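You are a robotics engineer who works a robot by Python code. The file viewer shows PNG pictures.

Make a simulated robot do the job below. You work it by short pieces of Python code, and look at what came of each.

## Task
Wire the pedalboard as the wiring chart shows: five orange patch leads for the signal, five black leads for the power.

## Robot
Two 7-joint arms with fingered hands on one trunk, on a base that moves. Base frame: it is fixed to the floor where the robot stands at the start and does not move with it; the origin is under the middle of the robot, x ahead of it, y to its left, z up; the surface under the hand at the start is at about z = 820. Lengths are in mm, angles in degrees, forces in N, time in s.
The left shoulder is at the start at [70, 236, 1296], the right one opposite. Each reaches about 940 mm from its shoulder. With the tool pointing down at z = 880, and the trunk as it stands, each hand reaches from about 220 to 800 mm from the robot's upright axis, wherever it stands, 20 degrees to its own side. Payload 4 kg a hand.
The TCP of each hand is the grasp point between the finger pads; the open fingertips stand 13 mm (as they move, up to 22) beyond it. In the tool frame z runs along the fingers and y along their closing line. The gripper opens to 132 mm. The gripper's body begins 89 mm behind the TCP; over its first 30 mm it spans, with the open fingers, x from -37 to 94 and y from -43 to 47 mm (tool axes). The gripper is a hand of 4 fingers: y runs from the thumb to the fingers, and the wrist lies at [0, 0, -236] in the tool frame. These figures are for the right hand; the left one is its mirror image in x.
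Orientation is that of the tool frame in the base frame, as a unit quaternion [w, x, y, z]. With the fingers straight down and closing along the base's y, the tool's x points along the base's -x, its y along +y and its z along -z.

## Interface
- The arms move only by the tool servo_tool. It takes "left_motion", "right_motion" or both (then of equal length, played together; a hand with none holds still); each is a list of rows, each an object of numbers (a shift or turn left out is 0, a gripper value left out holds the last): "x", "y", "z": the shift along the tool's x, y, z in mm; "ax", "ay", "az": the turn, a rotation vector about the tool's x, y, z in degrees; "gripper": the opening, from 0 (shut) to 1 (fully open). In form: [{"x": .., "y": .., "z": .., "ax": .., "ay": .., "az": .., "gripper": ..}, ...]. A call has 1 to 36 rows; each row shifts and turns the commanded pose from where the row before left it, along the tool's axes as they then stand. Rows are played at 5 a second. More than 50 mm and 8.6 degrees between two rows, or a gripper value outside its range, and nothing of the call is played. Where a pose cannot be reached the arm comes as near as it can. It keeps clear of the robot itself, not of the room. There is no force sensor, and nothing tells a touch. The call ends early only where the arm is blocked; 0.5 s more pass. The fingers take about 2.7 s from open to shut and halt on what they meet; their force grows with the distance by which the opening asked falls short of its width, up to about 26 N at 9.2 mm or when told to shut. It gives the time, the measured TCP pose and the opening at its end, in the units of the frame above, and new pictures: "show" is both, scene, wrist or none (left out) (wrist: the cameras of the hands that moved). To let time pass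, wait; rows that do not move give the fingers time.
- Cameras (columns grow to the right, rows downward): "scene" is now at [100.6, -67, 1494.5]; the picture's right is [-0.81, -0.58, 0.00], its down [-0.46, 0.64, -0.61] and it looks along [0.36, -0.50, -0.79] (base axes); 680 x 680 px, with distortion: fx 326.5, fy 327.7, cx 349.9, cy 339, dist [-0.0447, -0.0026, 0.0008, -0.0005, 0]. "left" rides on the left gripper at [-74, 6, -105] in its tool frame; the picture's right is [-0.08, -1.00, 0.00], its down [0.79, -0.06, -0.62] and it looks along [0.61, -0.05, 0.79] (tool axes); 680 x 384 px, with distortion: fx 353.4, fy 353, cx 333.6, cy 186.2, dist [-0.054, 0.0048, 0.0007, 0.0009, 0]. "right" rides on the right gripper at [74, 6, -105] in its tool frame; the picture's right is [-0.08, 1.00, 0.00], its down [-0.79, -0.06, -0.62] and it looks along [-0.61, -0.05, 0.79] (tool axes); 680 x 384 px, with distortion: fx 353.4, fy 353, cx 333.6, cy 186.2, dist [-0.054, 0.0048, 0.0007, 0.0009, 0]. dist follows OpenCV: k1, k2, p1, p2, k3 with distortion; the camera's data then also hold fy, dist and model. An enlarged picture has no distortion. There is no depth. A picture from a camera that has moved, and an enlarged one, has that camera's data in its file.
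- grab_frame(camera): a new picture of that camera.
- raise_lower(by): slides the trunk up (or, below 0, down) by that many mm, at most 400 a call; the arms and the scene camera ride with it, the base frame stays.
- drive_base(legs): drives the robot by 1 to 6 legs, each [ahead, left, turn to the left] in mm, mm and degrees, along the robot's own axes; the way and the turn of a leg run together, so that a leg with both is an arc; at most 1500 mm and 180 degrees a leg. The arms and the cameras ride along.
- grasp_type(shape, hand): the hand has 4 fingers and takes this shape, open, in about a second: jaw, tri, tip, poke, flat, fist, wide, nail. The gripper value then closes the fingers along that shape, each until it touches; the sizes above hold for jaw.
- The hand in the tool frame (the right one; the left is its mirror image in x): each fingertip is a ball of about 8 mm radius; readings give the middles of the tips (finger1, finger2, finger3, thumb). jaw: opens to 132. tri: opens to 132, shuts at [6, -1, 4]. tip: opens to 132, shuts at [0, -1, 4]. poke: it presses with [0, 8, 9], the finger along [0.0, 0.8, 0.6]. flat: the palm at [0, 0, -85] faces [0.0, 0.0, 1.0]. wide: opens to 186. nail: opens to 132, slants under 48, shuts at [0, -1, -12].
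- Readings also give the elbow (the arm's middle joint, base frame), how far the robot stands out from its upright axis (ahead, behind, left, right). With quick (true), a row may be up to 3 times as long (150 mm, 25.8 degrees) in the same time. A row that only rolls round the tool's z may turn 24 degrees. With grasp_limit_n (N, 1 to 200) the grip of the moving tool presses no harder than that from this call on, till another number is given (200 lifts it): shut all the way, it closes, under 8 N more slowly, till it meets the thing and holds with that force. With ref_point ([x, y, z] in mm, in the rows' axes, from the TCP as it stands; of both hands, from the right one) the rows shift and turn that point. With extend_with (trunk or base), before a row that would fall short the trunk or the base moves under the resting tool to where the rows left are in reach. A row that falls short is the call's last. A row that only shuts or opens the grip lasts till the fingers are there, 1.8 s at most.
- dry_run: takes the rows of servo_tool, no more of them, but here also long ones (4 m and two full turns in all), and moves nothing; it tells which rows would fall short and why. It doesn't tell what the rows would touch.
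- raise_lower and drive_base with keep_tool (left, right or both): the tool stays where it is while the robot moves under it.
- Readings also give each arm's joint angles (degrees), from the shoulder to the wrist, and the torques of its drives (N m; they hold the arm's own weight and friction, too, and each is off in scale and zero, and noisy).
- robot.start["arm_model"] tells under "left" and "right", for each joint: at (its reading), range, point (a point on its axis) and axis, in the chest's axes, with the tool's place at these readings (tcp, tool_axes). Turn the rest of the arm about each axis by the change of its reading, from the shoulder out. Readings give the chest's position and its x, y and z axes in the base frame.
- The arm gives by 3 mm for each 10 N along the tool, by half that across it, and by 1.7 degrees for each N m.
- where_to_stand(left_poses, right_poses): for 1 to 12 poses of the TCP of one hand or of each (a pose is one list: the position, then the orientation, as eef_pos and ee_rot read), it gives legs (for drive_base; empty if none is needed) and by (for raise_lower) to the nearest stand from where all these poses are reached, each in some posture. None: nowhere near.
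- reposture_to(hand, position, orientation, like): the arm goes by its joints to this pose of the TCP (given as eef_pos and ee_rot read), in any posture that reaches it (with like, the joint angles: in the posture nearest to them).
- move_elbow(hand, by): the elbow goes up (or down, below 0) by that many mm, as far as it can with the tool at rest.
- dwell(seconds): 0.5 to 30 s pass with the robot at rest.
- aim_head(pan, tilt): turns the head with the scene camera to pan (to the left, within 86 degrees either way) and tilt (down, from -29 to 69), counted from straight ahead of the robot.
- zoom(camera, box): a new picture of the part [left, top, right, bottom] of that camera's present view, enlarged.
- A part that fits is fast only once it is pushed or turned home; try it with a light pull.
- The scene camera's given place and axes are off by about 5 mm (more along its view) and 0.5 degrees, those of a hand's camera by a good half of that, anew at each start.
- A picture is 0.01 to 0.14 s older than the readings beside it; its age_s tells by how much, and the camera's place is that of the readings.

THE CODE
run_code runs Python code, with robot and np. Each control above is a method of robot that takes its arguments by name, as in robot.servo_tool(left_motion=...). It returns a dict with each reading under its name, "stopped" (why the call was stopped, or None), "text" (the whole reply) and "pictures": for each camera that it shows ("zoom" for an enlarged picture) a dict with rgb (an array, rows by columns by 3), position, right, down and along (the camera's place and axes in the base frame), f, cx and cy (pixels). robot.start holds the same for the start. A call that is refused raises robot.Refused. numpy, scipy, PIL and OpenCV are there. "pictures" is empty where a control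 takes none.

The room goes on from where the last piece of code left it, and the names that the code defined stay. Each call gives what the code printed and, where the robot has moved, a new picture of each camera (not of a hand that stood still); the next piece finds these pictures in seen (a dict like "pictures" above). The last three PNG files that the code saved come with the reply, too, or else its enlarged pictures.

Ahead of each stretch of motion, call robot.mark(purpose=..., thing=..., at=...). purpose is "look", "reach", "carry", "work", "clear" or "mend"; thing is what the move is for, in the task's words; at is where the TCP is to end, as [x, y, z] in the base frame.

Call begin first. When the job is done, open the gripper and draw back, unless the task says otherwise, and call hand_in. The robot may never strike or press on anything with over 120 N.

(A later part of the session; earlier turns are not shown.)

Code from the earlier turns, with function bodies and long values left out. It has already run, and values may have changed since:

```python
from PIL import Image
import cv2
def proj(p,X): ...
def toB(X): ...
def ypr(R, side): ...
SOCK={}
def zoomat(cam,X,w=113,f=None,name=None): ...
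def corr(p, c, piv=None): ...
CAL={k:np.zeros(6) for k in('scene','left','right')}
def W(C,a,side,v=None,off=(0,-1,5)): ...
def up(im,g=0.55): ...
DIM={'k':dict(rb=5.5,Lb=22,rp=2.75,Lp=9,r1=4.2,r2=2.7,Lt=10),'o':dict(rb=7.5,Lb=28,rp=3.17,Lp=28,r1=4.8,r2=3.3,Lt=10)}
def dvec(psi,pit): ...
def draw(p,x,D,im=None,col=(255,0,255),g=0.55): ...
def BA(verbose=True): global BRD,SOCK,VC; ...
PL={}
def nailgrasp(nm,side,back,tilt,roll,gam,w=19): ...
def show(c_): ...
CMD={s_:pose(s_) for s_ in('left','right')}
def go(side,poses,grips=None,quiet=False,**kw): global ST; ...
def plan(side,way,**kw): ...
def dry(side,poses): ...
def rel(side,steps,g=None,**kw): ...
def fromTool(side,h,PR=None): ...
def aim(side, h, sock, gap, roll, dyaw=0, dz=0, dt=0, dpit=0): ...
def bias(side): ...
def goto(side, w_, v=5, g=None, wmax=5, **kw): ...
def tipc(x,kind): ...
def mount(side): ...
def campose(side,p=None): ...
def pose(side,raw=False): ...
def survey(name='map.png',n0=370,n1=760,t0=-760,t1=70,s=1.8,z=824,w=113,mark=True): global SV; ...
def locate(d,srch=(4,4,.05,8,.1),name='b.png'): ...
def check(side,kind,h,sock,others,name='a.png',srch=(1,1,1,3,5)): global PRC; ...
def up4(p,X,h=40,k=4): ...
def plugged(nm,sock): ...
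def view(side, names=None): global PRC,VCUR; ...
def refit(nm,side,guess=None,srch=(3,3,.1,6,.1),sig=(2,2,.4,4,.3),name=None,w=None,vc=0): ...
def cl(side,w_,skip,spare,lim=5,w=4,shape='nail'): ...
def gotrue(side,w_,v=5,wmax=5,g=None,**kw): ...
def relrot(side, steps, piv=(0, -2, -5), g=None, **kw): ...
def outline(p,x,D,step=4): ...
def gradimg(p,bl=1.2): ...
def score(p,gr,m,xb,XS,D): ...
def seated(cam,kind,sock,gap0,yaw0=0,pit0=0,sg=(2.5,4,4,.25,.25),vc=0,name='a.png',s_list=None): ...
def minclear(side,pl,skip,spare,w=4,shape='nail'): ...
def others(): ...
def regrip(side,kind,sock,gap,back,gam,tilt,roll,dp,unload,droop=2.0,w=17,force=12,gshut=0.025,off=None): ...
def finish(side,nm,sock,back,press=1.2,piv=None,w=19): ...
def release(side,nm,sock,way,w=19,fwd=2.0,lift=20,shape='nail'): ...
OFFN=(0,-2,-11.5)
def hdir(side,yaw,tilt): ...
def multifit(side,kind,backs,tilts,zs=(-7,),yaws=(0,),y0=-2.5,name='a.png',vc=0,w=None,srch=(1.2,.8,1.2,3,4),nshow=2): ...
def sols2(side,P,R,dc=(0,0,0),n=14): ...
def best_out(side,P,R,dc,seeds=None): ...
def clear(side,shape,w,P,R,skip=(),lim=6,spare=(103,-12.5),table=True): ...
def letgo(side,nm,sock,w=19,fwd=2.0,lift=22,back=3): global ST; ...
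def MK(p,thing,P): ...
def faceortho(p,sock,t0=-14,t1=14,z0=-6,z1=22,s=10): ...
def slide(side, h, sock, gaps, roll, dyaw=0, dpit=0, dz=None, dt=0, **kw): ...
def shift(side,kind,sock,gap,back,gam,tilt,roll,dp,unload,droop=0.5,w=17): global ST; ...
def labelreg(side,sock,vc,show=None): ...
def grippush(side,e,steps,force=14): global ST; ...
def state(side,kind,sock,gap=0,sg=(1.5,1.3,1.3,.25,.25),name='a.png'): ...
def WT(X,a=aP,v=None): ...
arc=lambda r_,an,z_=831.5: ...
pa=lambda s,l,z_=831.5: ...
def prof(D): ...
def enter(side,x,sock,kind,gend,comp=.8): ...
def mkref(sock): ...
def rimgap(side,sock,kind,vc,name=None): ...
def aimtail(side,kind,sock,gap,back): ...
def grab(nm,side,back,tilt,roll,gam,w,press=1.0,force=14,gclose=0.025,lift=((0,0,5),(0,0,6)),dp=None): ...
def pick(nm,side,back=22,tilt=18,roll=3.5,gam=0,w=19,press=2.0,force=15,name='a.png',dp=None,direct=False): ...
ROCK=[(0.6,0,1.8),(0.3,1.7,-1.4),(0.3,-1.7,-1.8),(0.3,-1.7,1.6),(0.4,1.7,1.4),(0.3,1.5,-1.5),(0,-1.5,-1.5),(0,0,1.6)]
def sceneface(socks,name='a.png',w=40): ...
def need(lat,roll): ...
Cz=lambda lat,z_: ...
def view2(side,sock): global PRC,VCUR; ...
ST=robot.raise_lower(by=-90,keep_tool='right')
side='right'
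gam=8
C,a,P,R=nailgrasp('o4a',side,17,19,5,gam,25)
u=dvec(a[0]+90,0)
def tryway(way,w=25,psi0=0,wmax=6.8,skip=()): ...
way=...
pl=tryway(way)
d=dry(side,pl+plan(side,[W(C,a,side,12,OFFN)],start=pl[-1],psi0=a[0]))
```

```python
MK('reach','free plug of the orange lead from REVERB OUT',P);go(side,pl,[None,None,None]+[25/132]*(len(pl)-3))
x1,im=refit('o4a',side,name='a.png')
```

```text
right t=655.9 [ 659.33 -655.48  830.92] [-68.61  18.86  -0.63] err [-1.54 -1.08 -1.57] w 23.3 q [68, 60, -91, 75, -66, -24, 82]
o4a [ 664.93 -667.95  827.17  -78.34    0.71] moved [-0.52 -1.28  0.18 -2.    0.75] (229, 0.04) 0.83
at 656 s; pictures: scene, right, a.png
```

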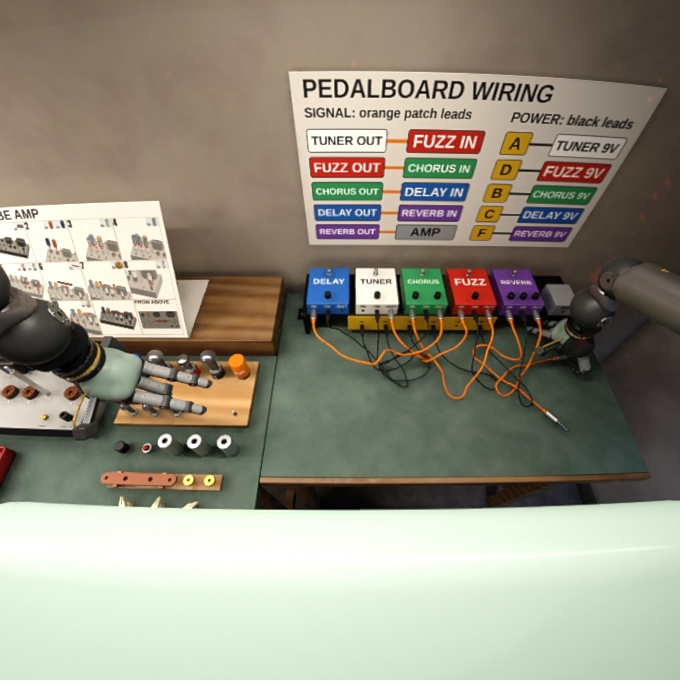

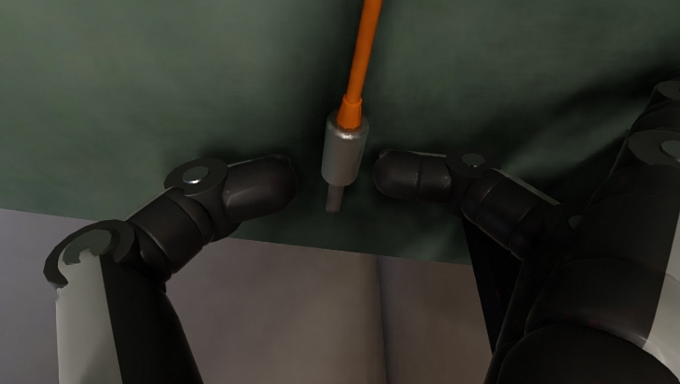

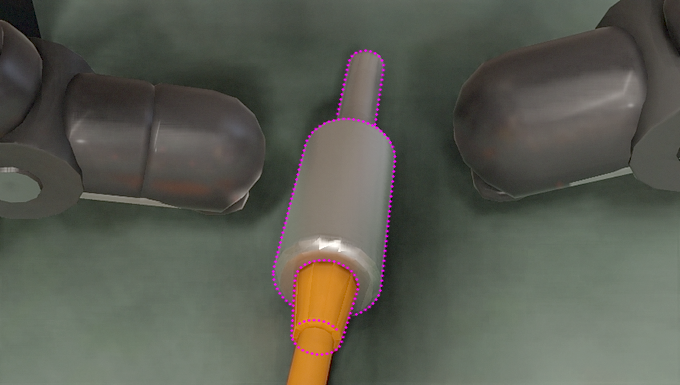

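```python
PL['o4a']=x1.copy()
C,a,P,R=nailgrasp('o4a',side,17,19,4.6,7,25)
print(show(clear(side,'nail',25,P,R,lim=14)),show(clear(side,'nail',8,P+[0,0,15.5],R,skip=('o4a',),lim=14,spare=(92,-5))))
h=pick('o4a',side,back=17,tilt=19,roll=4.6,gam=7,w=25,press=1.7,force=15,dp=np.array([-1.2,-1.0,-1.1]),direct=True)
```

```text
{'ftip/mat': 4.3, 'rear/mat': 4.8, 'ttip/o4a': 5.2, 'ftip/o4a': 7.5, 'fdist/mat': 8.5, 'fmid/mat': 11.0, 'front/plate': 13.0} {'front/plate': 7.7, 'rear/mat': 12.4, 'front/pedals': 13.2}
right t=657.0 [ 665.45 -654.73  818.97] [-71.46  18.83   4.52] err [-1.16 -1.8  -0.66] w 24.8 q [66, 62, -90, 77, -60, -25, 84]
right t=658.3 [ 665.48 -655.25  818.83] [-71.35  18.97   4.4 ] err [-1.14 -2.32 -0.81] w 10.7 q [66, 62, -90, 77, -60, -25, 84]
right t=660.4 [ 665.65 -654.28  835.12] [-71.36  19.02   4.53] err [-0.96 -1.35 -1.51] w 7.6 q [67, 63, -89, 79, -62, -25, 85]
0.609 back 14.6 axis at pinch [-2.01 -6.87] yaw/tilt -4.0 17.7
0.604 back 15.8 axis at pinch [-2.   -5.73] yaw/tilt -3.8 17.1
0.489 back 17.6 axis at pinch [-2.04 -4.24] yaw/tilt -3.4 16.3
0.472 back 16.8 axis at pinch [-2.14 -5.88] yaw/tilt -4.0 18.5
in hand [-14.19  -2.93  -2.14] yaw/tilt -3.9 17.4 world [ 666.45 -667.43  841.51  -75.4     1.3 ] (438, 0.52) score 0.63
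at 660 s; pictures: scene, right, a.png
```

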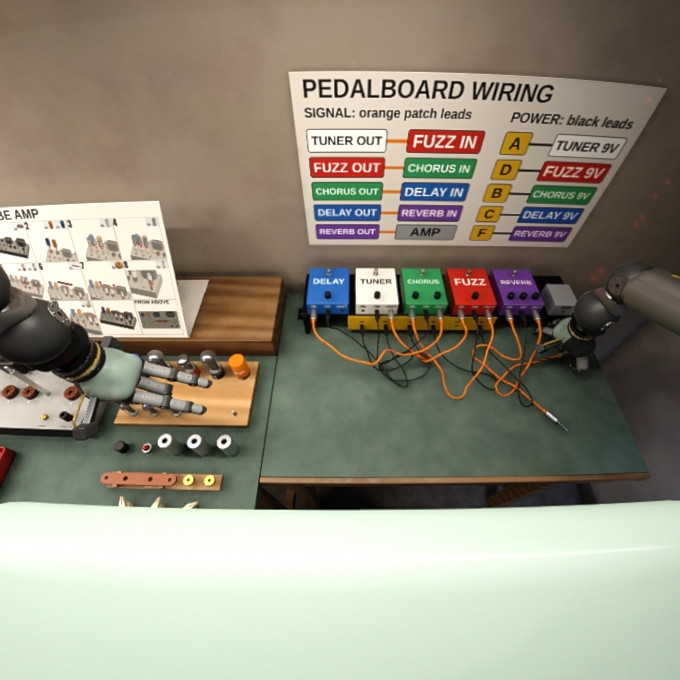

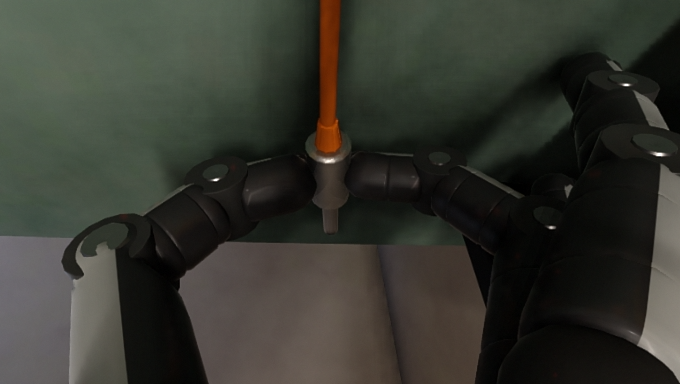

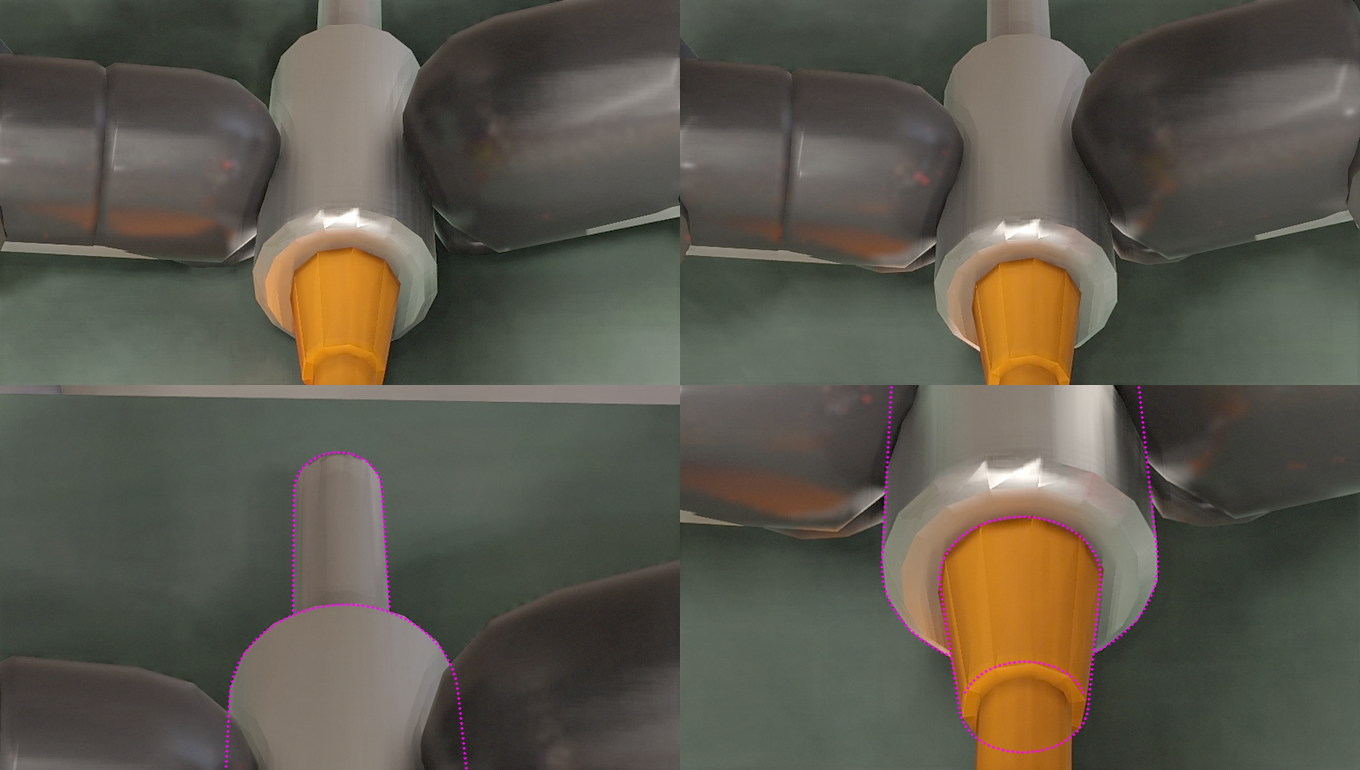

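```python
sock='amp';h_=(h[0],hdir(side,-2.5,11))
w_=aim(side,h_,sock,42,29);print(w_,cl(side,aim(side,h_,sock,8,29),('o4a',),(92,-5),lim=10,w=8))
way=[([634,-664,839],-69,18,4,14),([617,-670,880],-59,16,9,20),([622,-660,918],-37,14,18,20),(w_[0]+[-20,-5,5],w_[1]-9,w_[2]+1,27,16),(w_[0]-[-.5,-2,-1],*w_[1:],8)]
pl=plan(side,way,psi0=-71,wmax=6.8);mc=minclear(side,pl,('o4a',),(92,-5),w=8);print(len(pl),mc);d=dry(side,pl[:36]);print(d)
for P_,R_ in pl:print(np.round(P_),np.round(P_+R_@[23,92,-5]),np.round(P_+R_@[-23,92,-5]),np.round(P_+R_@(h[0]+29.4*h[1])))
```

```text
(array([ 678.89, -631.15,  918.03]), np.float64(2.50346358560706), np.float64(12.38678424934857), 29) {}
17 [10.2, 13.5, 14.2, 21.0, 20.5, 25.1, 28.5, 30, 30, 30, 30, 30, 30, 30, 30, 30, 30]
every row is in reach
[ 660. -655.  837.] [ 740. -603.  841.] [ 753. -645.  856.] [ 668. -697.  844.]
[ 647. -660.  837.] [ 726. -607.  841.] [ 739. -648.  856.] [ 656. -701.  844.]
[ 634. -664.  839.] [ 712. -609.  843.] [ 726. -650.  857.] [ 644. -705.  845.]
[ 623. -668.  854.] [ 697. -608.  862.] [ 714. -649.  875.] [ 636. -708.  860.]
[ 618. -670.  873.] [ 686. -605.  884.] [ 706. -644.  897.] [ 633. -710.  878.]
[ 617. -669.  890.] [ 678. -598.  906.] [ 702. -636.  918.] [ 637. -707.  894.]
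[ 618. -667.  903.] [ 671. -590.  924.] [ 698. -626.  935.] [ 642. -703.  906.]
[ 620. -663.  913.] [ 663. -582.  938.] [ 694. -615.  949.] [ 647. -697.  916.]
[ 622. -660.  918.] [ 655. -575.  946.] [ 689. -605.  957.] [ 653. -690.  920.]
[ 626. -656.  920.] [ 650. -569.  951.] [ 686. -595.  961.] [ 660. -682.  922.]
[ 633. -651.  921.] [ 646. -563.  955.] [ 685. -585.  966.] [ 670. -673.  923.]
[ 642. -645.  922.] [ 644. -558.  959.] [ 686. -575.  969.] [ 680. -664.  923.]
[ 651. -640.  923.] [ 644. -554.  963.] [ 687. -567.  972.] [ 692. -654.  924.]
[ 661. -635.  923.] [ 645. -551.  965.] [ 689. -560.  974.] [ 703. -645.  924.]
[ 668. -632.  922.] [ 647. -550.  965.] [ 692. -557.  974.] [ 711. -639.  922.]
[ 676. -630.  920.] [ 650. -550.  964.] [ 695. -554.  973.] [ 718. -635.  920.]
[ 679. -629.  919.] [ 652. -550.  964.] [ 697. -553.  972.] [ 722. -633.  919.]
at 660 s; pictures: scene
```

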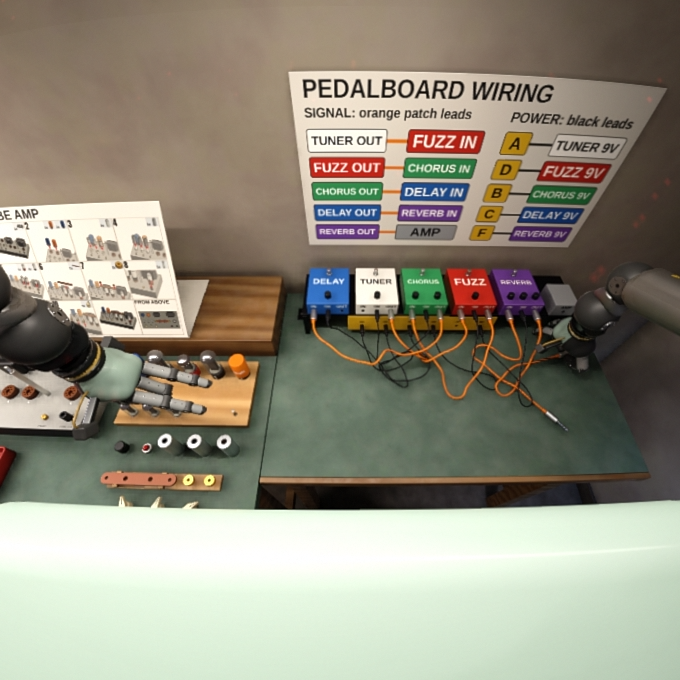

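```python
MK('carry','orange lead from REVERB OUT to AMP',aim(side,h_,sock,10,29)[0]);go(side,pl)
h=multifit(side,'o',(14,17),(2,9,17),(-6,),(-3,),name=None)
h,x=check(side,'o',h,sock,others())
```

```text
right t=664.5 [ 679.53 -632.23  918.6 ] [ 2.11 12.2  29.14] err [ 0.14 -3.08 -0.44] w 6.7 q [80, 64, -98, 52, -66, 37, -6]
0.497 back 14.9 axis at pinch [-2.02 -5.98] yaw/tilt -4.0 12.2
0.491 back 15.4 axis at pinch [-2.09 -5.29] yaw/tilt -3.7 11.7
0.489 back 15.9 axis at pinch [-2.07 -4.76] yaw/tilt -3.7 10.5
0.486 back 15.3 axis at pinch [-2.01 -5.49] yaw/tilt -3.7 12.3
0.484 back 14.3 axis at pinch [-2.01 -6.61] yaw/tilt -3.8 12.5
h [-14.77  -2.97  -2.81] yaw/tilt -3.7 11.5 | tip [-11.45  -2.18   0.51] front [-40.84  -1.63   1.14] yaw,pitch -1.1 -1.2 obs 2 true-cmd [ 0.22 -3.15 -0.47]
at 665 s; pictures: scene, right, a.png
```

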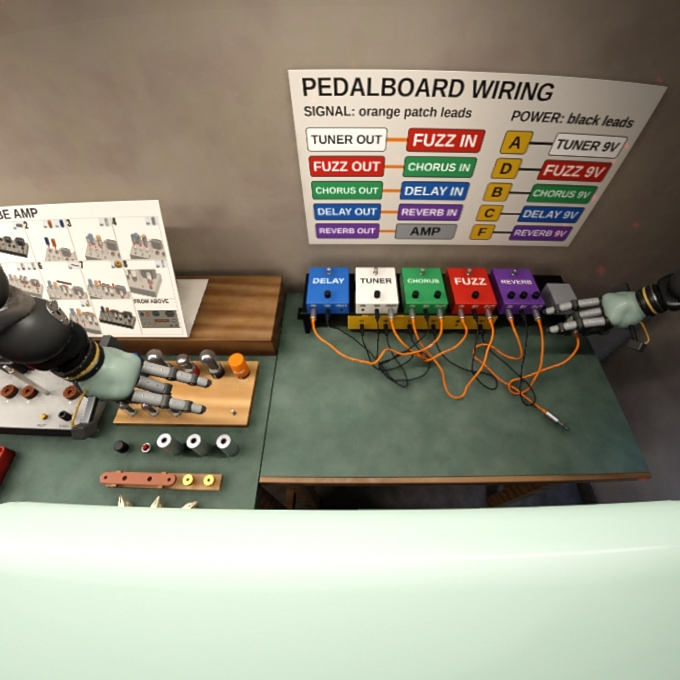

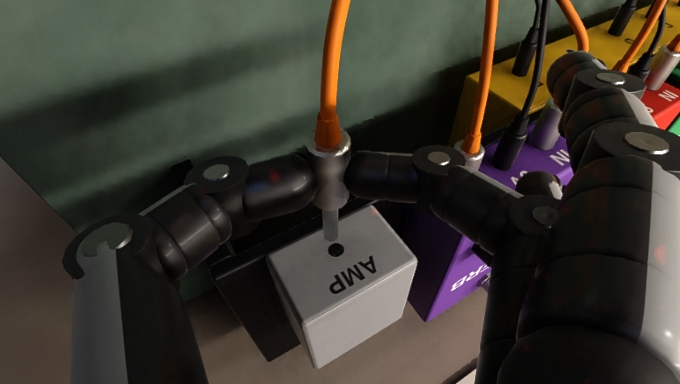

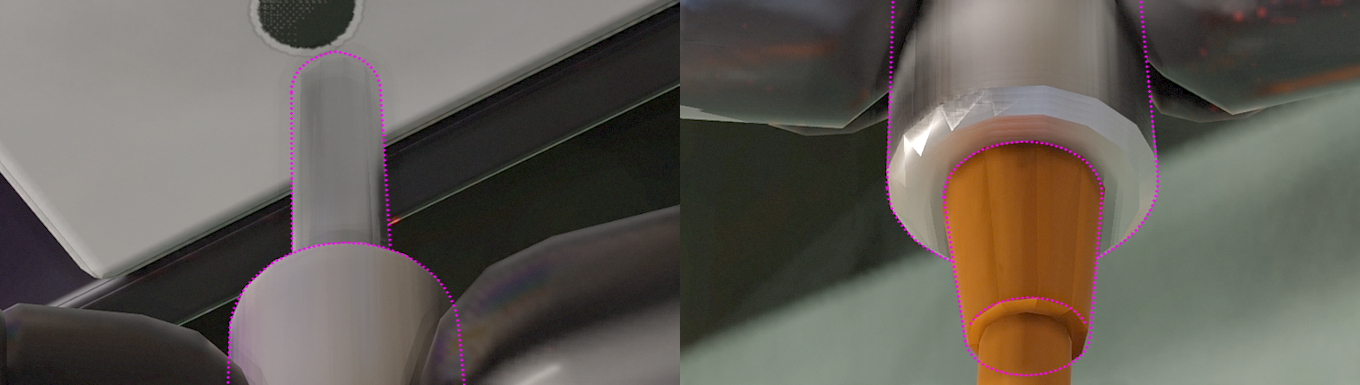

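```python
MK('work','orange plug into AMP',aim(side,h,sock,10,29)[0])
gotrue(side,aim(side,h,sock,32.7,29),v=4,wmax=4)
h,x=check(side,'o',h,sock,others(),srch=(.4,.3,.4,1,1));tq0=np.array(ST[side+'_joint torques']);view2(side,sock)
x=fromTool(side,h,PRC);print('tip',x[:3]+29.4*dvec(x[3],x[4])-SOCK[sock],x[3:])
pz=corr(zoomat(side,SOCK[sock],113),CAL[side]+VCUR);im=pz['rgb'].copy()
for an in np.linspace(0,2*np.pi,40):
    uu=proj(pz,[toB(SOCK[sock]+3.6*np.array([0,np.cos(an),np.sin(an)]))])[0];cv2.circle(im,(int(uu[0]),int(uu[1])),1,(0,255,0),-1)
Image.fromarray(im[::-1,::-1]).save('b.png')
Image.fromarray(up(zoomat('scene',SOCK[sock]-[15,0,0],40)['rgb'])).save('c.png')
```

```text
right t=665.5 [ 687.09 -631.25  916.27] [ 4.02 13.86 29.21] err [-0.44 -3.4  -1.32] w 6.7 q [79, 62, -98, 51, -65, 38, -7]
h [-14.54  -2.96  -2.93] yaw/tilt -3.7 12.0 | tip [-3.97  0.68 -1.14] front [-33.37   0.56  -1.04] yaw,pitch 0.2 -0.2 obs 2 true-cmd [-0.18 -2.54 -1.62]
obs 0 label 0.90 (-1.2, -0.3) true-cmd [-0.61 -2.25 -0.94]
tip [-4.39  1.02 -0.47] [-0.09 -0.19]
at 666 s; pictures: scene, right, a.png, b.png, c.png
```

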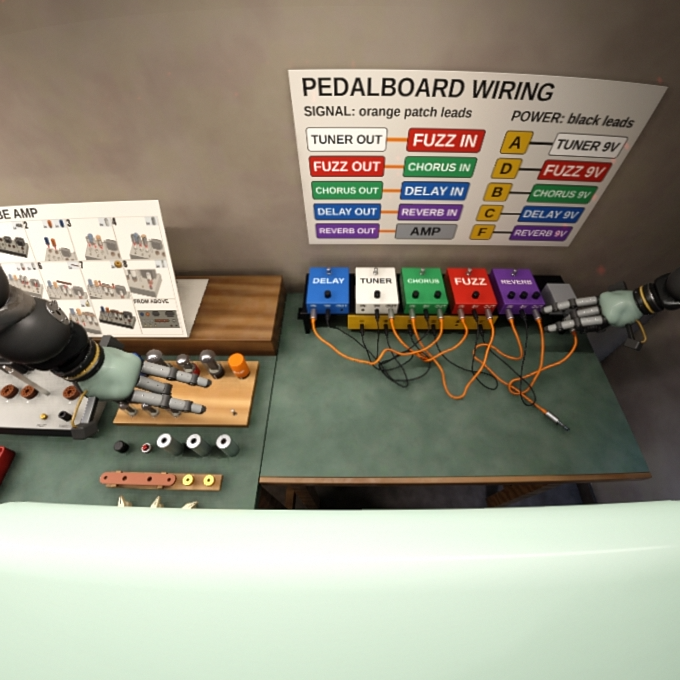

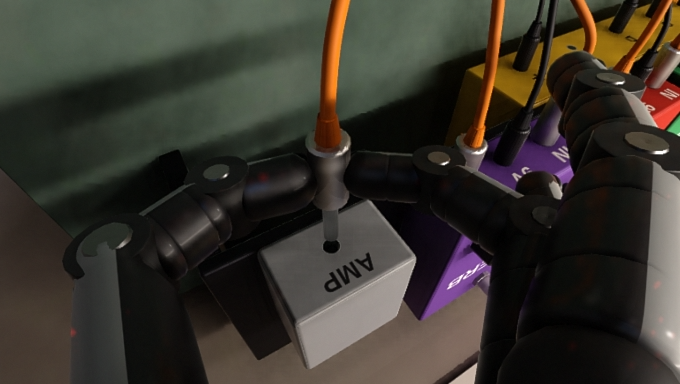

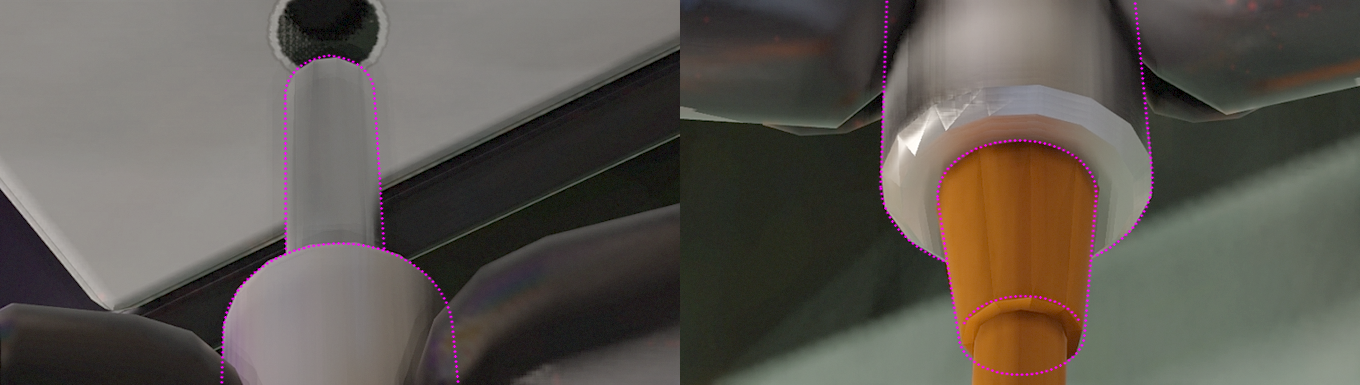

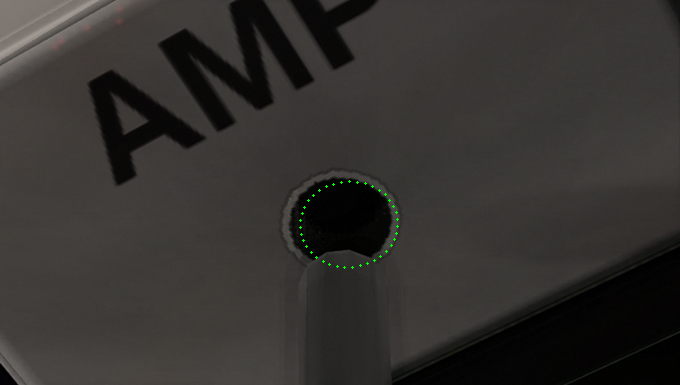

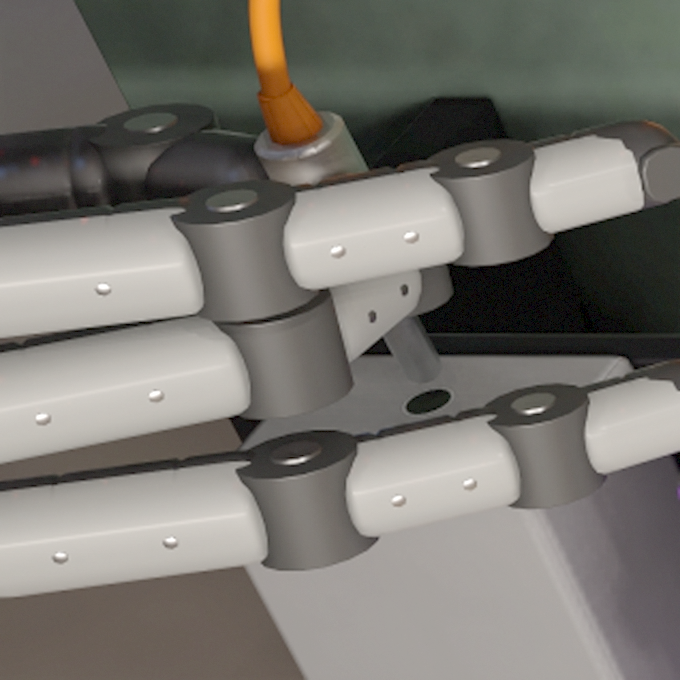

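```python
ps=corr(zoomat('scene',SOCK[sock]-[5,0,0],24),CAL['scene']+VC[('scene',2)])
u0=proj(ps,[toB(SOCK[sock])])[0];print(u0,[proj(ps,[toB(SOCK[sock]+e_)])[0]-u0 for e_ in np.eye(3)])
g=ps['rgb'].astype(float).mean(2);m=(g<60).astype(np.uint8);n_,lab,st_,cen=cv2.connectedComponentsWithStats(m);i=min(range(1,n_),key=lambda i:np.linalg.norm(cen[i]-u0)+(1e3 if st_[i,4]<300 else 0));print(cen[i],st_[i])
off=cen[i]-u0
xx=x.copy();xx[:3]+=np.array([-3.97,.68,-1.14])-(x[:3]+29.4*dvec(x[3],x[4])-SOCK[sock])
p2=dict(ps);p2['cx']=ps['cx']+off[0];p2['cy']=ps['cy']+off[1]
Image.fromarray(np.hstack([ps['rgb'],draw(p2,xx,DIM['o'])])).save('a.png')
```

```text
[278.6  327.63] [array([-2.07, -4.13]), array([-5.35,  0.02]), array([ 2.95, -3.45])]
[289.56 453.61] [     0      0    680    680 208731]
at 666 s; pictures: a.png
```

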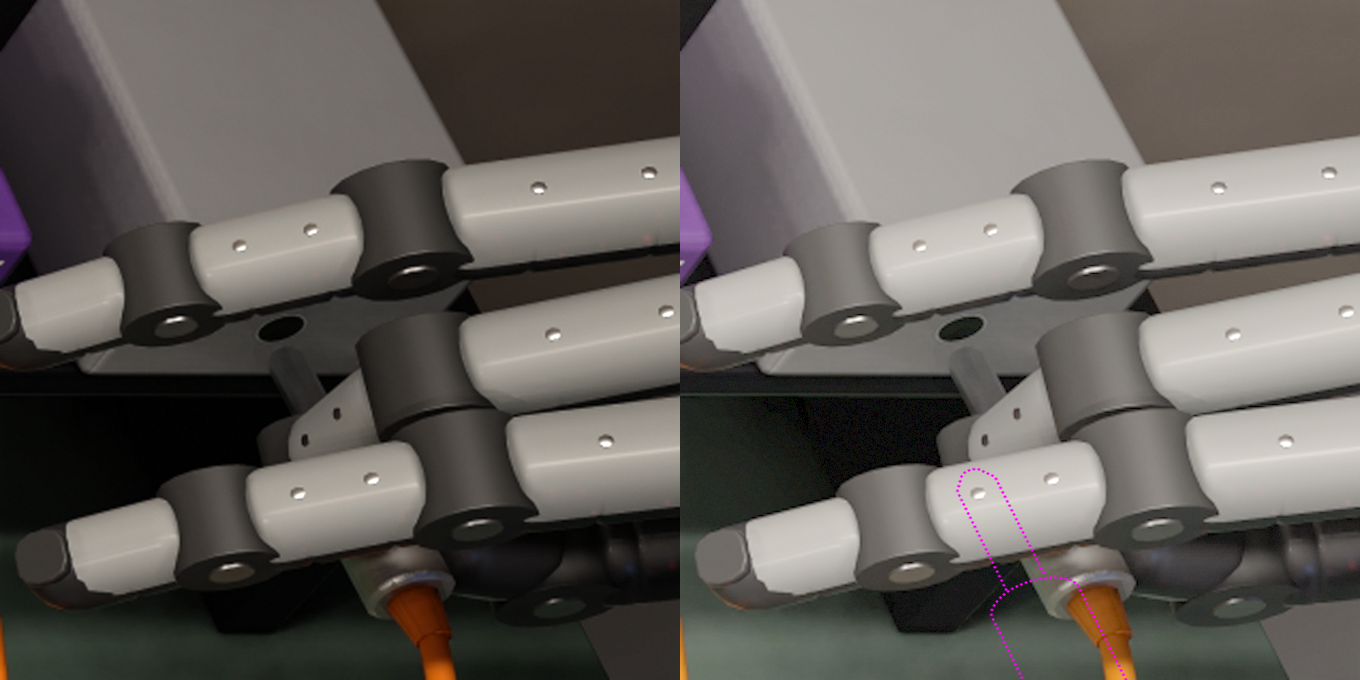

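```python
off=np.array([281,328.5])-u0
p2=dict(ps);p2['cx']=ps['cx']+off[0];p2['cy']=ps['cy']+off[1]
A=(255*(ps['rgb']/200.).clip(0,1)**.7).astype(np.uint8);B=draw(p2,xx,DIM['o'])
Image.fromarray(np.hstack([cv2.resize(A[300:420,230:350],None,fx=5,fy=5,interpolation=cv2.INTER_CUBIC),cv2.resize(B[300:420,230:350],None,fx=5,fy=5,interpolation=cv2.INTER_CUBIC)])).save('a.png')
Image.fromarray(cv2.resize(B[520:660,320:480],None,fx=4,fy=4,interpolation=cv2.INTER_CUBIC)).save('b.png')
```

```text
at 666 s; pictures: a.png, b.png
```

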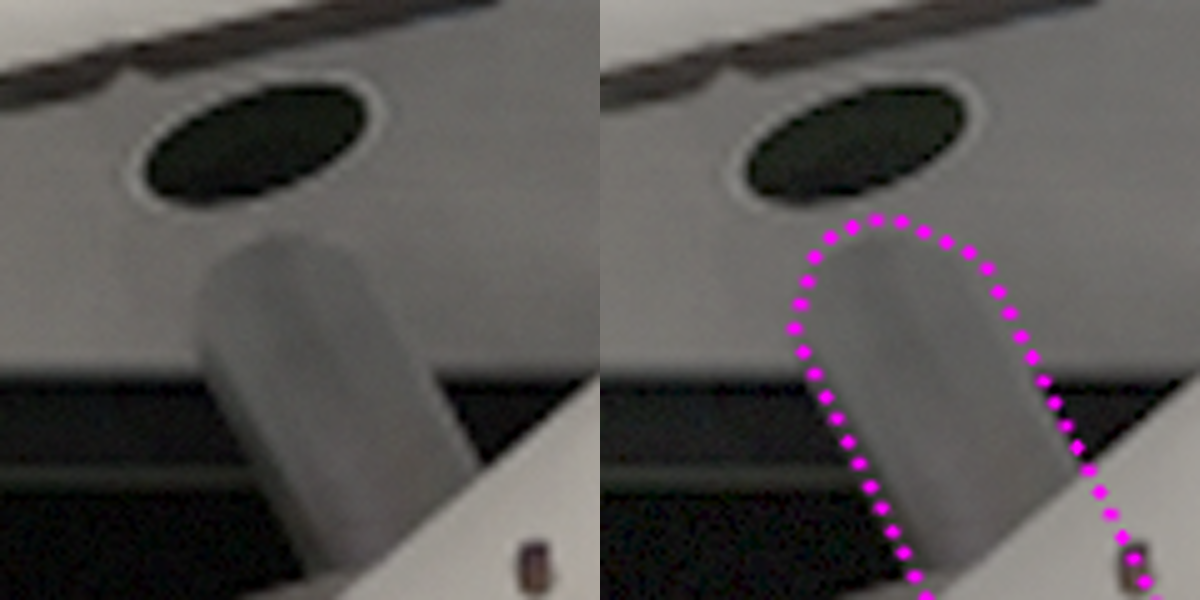

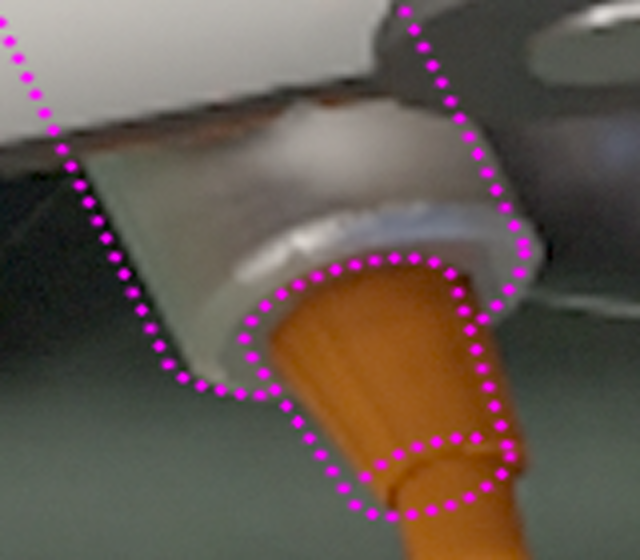

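```python
x=xx.copy();x[:3]+=[-.3,-.13,.15]
enter(side,x,sock,'o',9.5,comp=1.2)
x,y,im=state(side,'o',sock,12,sg=(2.5,1.5,1.5,.25,.25))
```

```text
right t=667.2 [ 710.72 -632.65  918.81] [ 3.67 13.65 29.14] err [-0.98 -4.1  -1.06] w 6.7 q [81, 56, -103, 40, -66, 44, -10]
push [ 3.84 -3.14 -0.21 -0.82  0.68  0.41 -0.09]
obs 1 label 0.90 (-0.3, -0.2) true-cmd [-0.69 -3.63 -0.77]
pinch [-25.68  -3.72   6.54]
amp gap 15.94 yaw -0.3 pitch 2.9 off [0.11 0.21] score 0.25
at 667 s; pictures: scene, right, a.png
```

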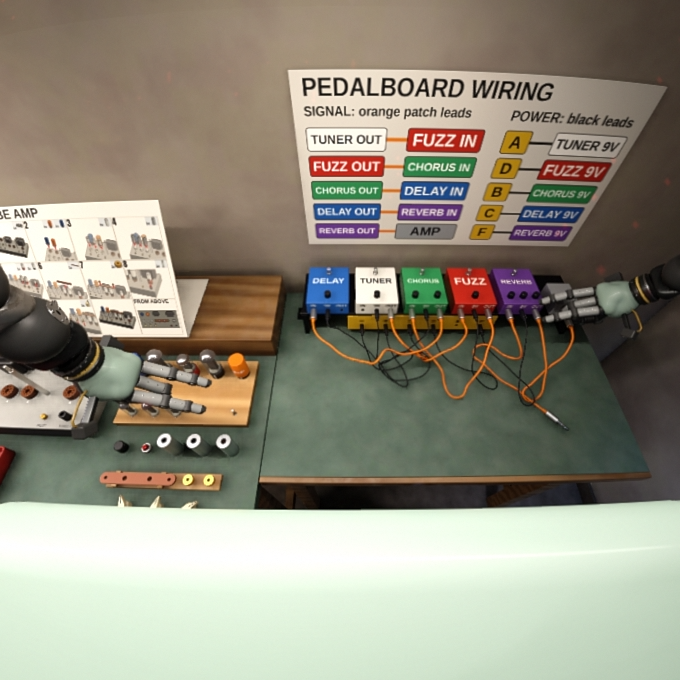

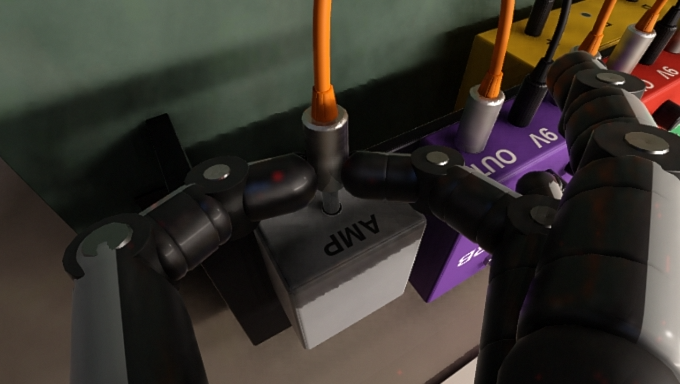

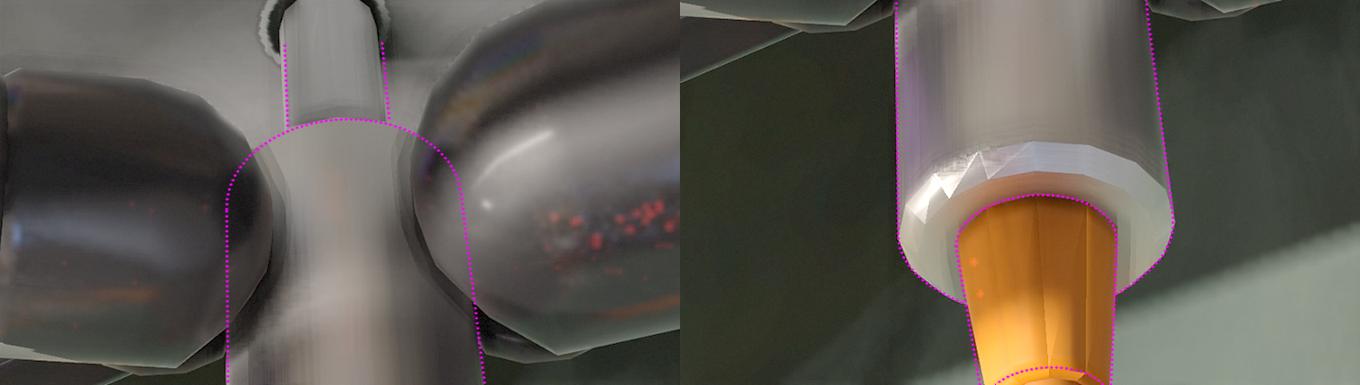

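```python
x,y,e=shift(side,'o',sock,15.9,34.5,0,13,30,np.array([0,-2.7,-1.0]),(-1.5,0.3,-.4),w=19,droop=1.8)
x,y,e=aimtail(side,'o',sock,y[0],34.5)
```

```text
right t=670.1 [ 685.95 -628.36  910.71] [-0.48 12.83 30.05] err [-0.73 -2.88 -1.15] w 18.4 q [76, 64, -94, 54, -63, 36, -2]
obs 1 true-cmd [-0.75 -2.99 -1.35]
amp gap 16.06 yaw -1.1 pitch 2.1 off [0.33 0.  ] score 0.41
pinch [-51.13   0.03  -2.14] tail - pinch [0.63 1.58 0.31]
obs 1 label 0.89 (-0.1, -0.3) true-cmd [-0.68 -2.87 -1.07]
amp gap 15.83 yaw -1.0 pitch 1.9 off [0.52 0.11] score 0.40
pinch [-51.06   0.15  -1.87] tail - pinch [0.78 1.57 0.27] in tool [-0.62  1.5   0.71]
at 670 s; pictures: scene, right, a.png
```

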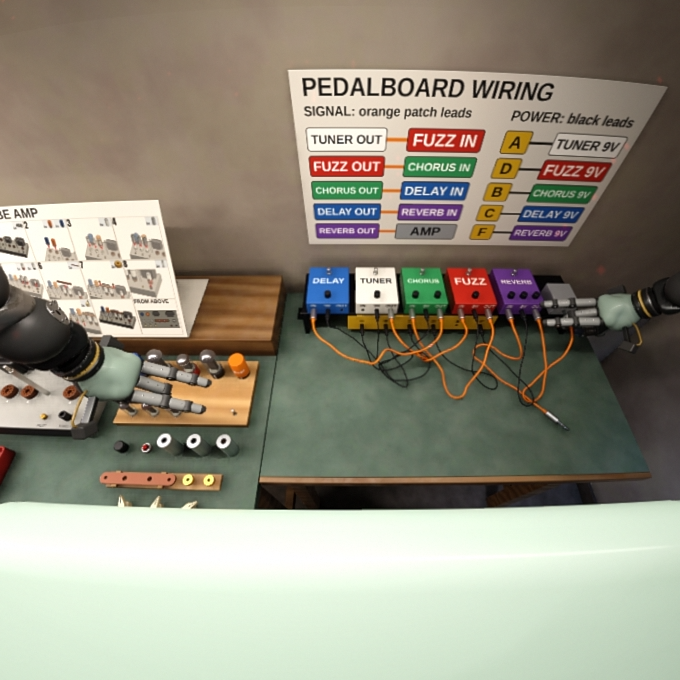

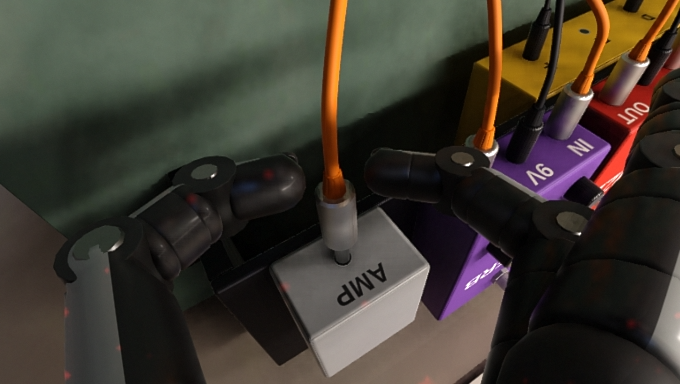

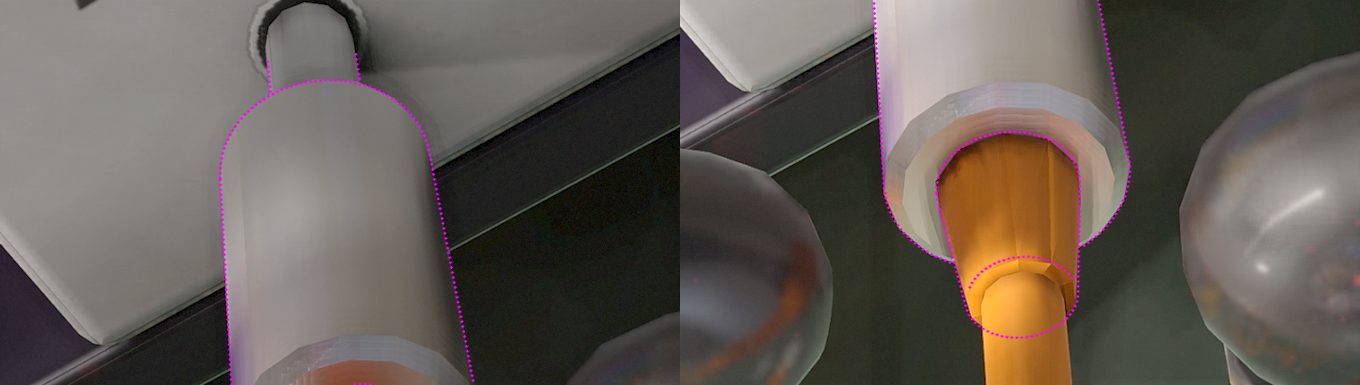

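```python
tq0=np.array(ST[side+'_joint torques'])
steps=[(3.1,-.5,1.5),(4.4,-.2,.6),(4.4,0,.5),(4.3,0,.6),(3.5,0,1.0),(3.0,0,1.1)]
P_=CMD[side][0]+np.sum(steps,0)+[2.7,1,1];print(best_out(side,P_,CMD[side][1],(0,0,0)),clear(side,'nail',2,P_+[-7,-2,-5],CMD[side][1],('o4a',),10,spare=(82,2)))
MK('work','orange plug into AMP',P_)
grippush(side,(.5,.9,1.3),steps+ROCK,force=13)
x,y,im=state(side,'o',sock,-.8,sg=(1,1,1,.25,.25));b0=rimgap(side,sock,'o',VCUR);Image.fromarray(b0).resize((560,600)).save('b.png')
```

```text
(np.float64(30.577088645346613), array([  85.68,   59.04, -112.83,   49.57,  -53.42,   45.24,    5.25])) {'front/pedals': 5.6, 'front/knobs': 9.9}
right t=674.3 [ 703.67 -627.51  914.04] [-1.09 12.63 30.24] err [-8.41 -2.24 -4.61] w 1.5 q [78, 59, -97, 45, -65, 39, -5]
push [10.97 -4.    4.41 -1.26  4.13  0.54 -0.02]
obs 0 label 0.88 (1.0, 0.3) true-cmd [-8.34 -3.22 -4.95]
pinch [-33.36  -0.01   1.03]
amp gap -1.34 yaw -0.1 pitch -0.6 off [0.42 0.35] score 0.19
at 674 s; pictures: scene, right, a.png, b.png
```

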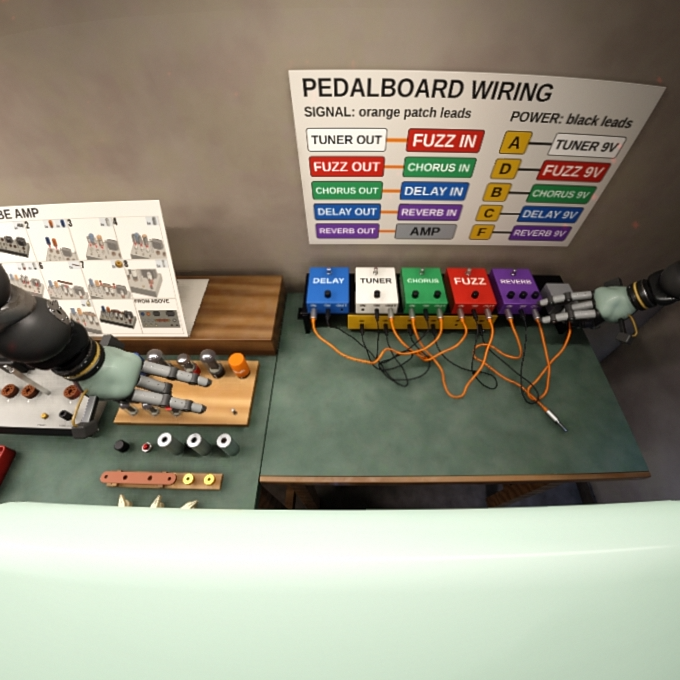

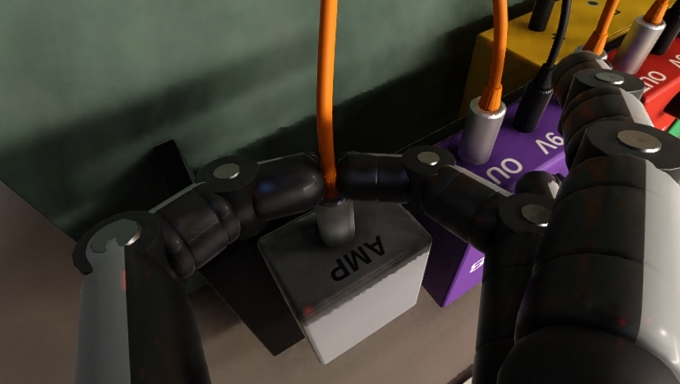

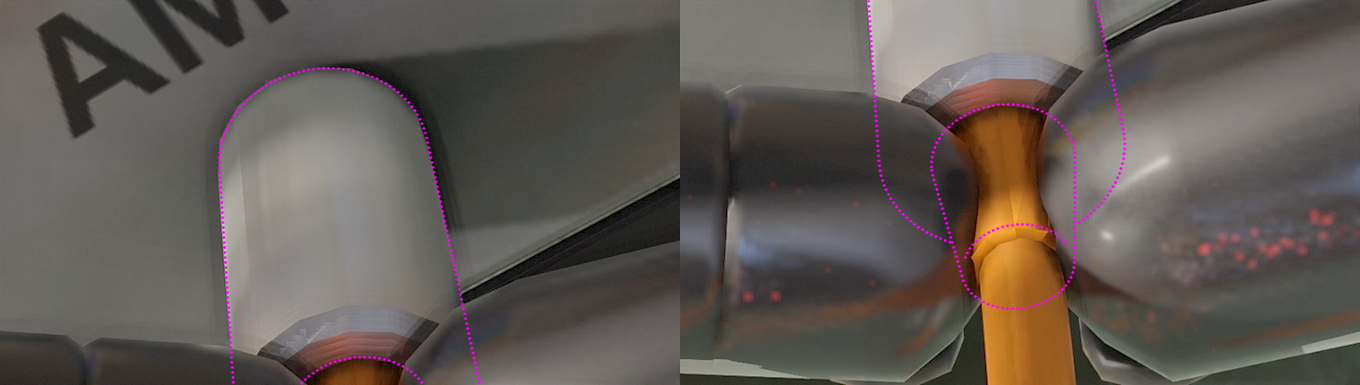

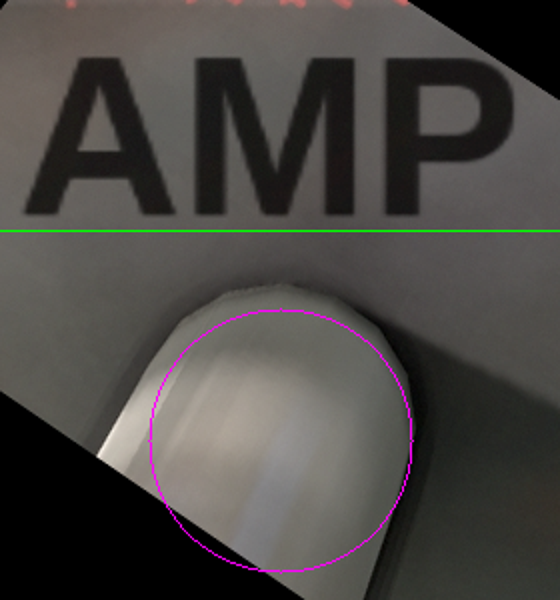

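```python
rel(side,[(-4.7,0.1,-2.0),(-4.4,0.1,-1.7)]);print('pull',np.array(ST[side+'_joint torques'])-tq0)
x,y,im=state(side,'o',sock,-1,sg=(1,1,1,.25,.25),name='a.png')
b1=rimgap(side,sock,'o',VCUR);Image.fromarray(np.hstack([b0,b1])).resize((1120,600)).save('b.png')
if y[0]<-.9:
    letgo(side,'o4a',sock,w=19,fwd=0.6)
    survey('map.png',370,760,-700,10,1.9,mark=False)
```

```text
right t=674.9 [ 703.61 -627.8   912.86] [-0.42 13.2  30.25] err [ 0.63 -2.73 -2.09] w 1.5 q [77, 60, -95, 48, -64, 38, -4]
pull [ 2.53 -1.44  0.76  0.8   0.65  0.31 -0.02]
obs 0 label 0.89 (-0.1, -0.1) true-cmd [ 0.64 -2.62 -2.  ]
pinch [-33.5    0.76   0.26]
amp gap -1.32 yaw -0.3 pitch -0.2 off [0.66 0.34] score 0.20
right t=677.2 [ 694.74 -639.06  932.11] [-0.38 13.17 30.23] err [-0.82 -3.29 -1.41] w 19.4 q [80, 63, -96, 49, -67, 38, -5]
at 677 s; pictures: scene, right, a.png, b.png, map.png
```

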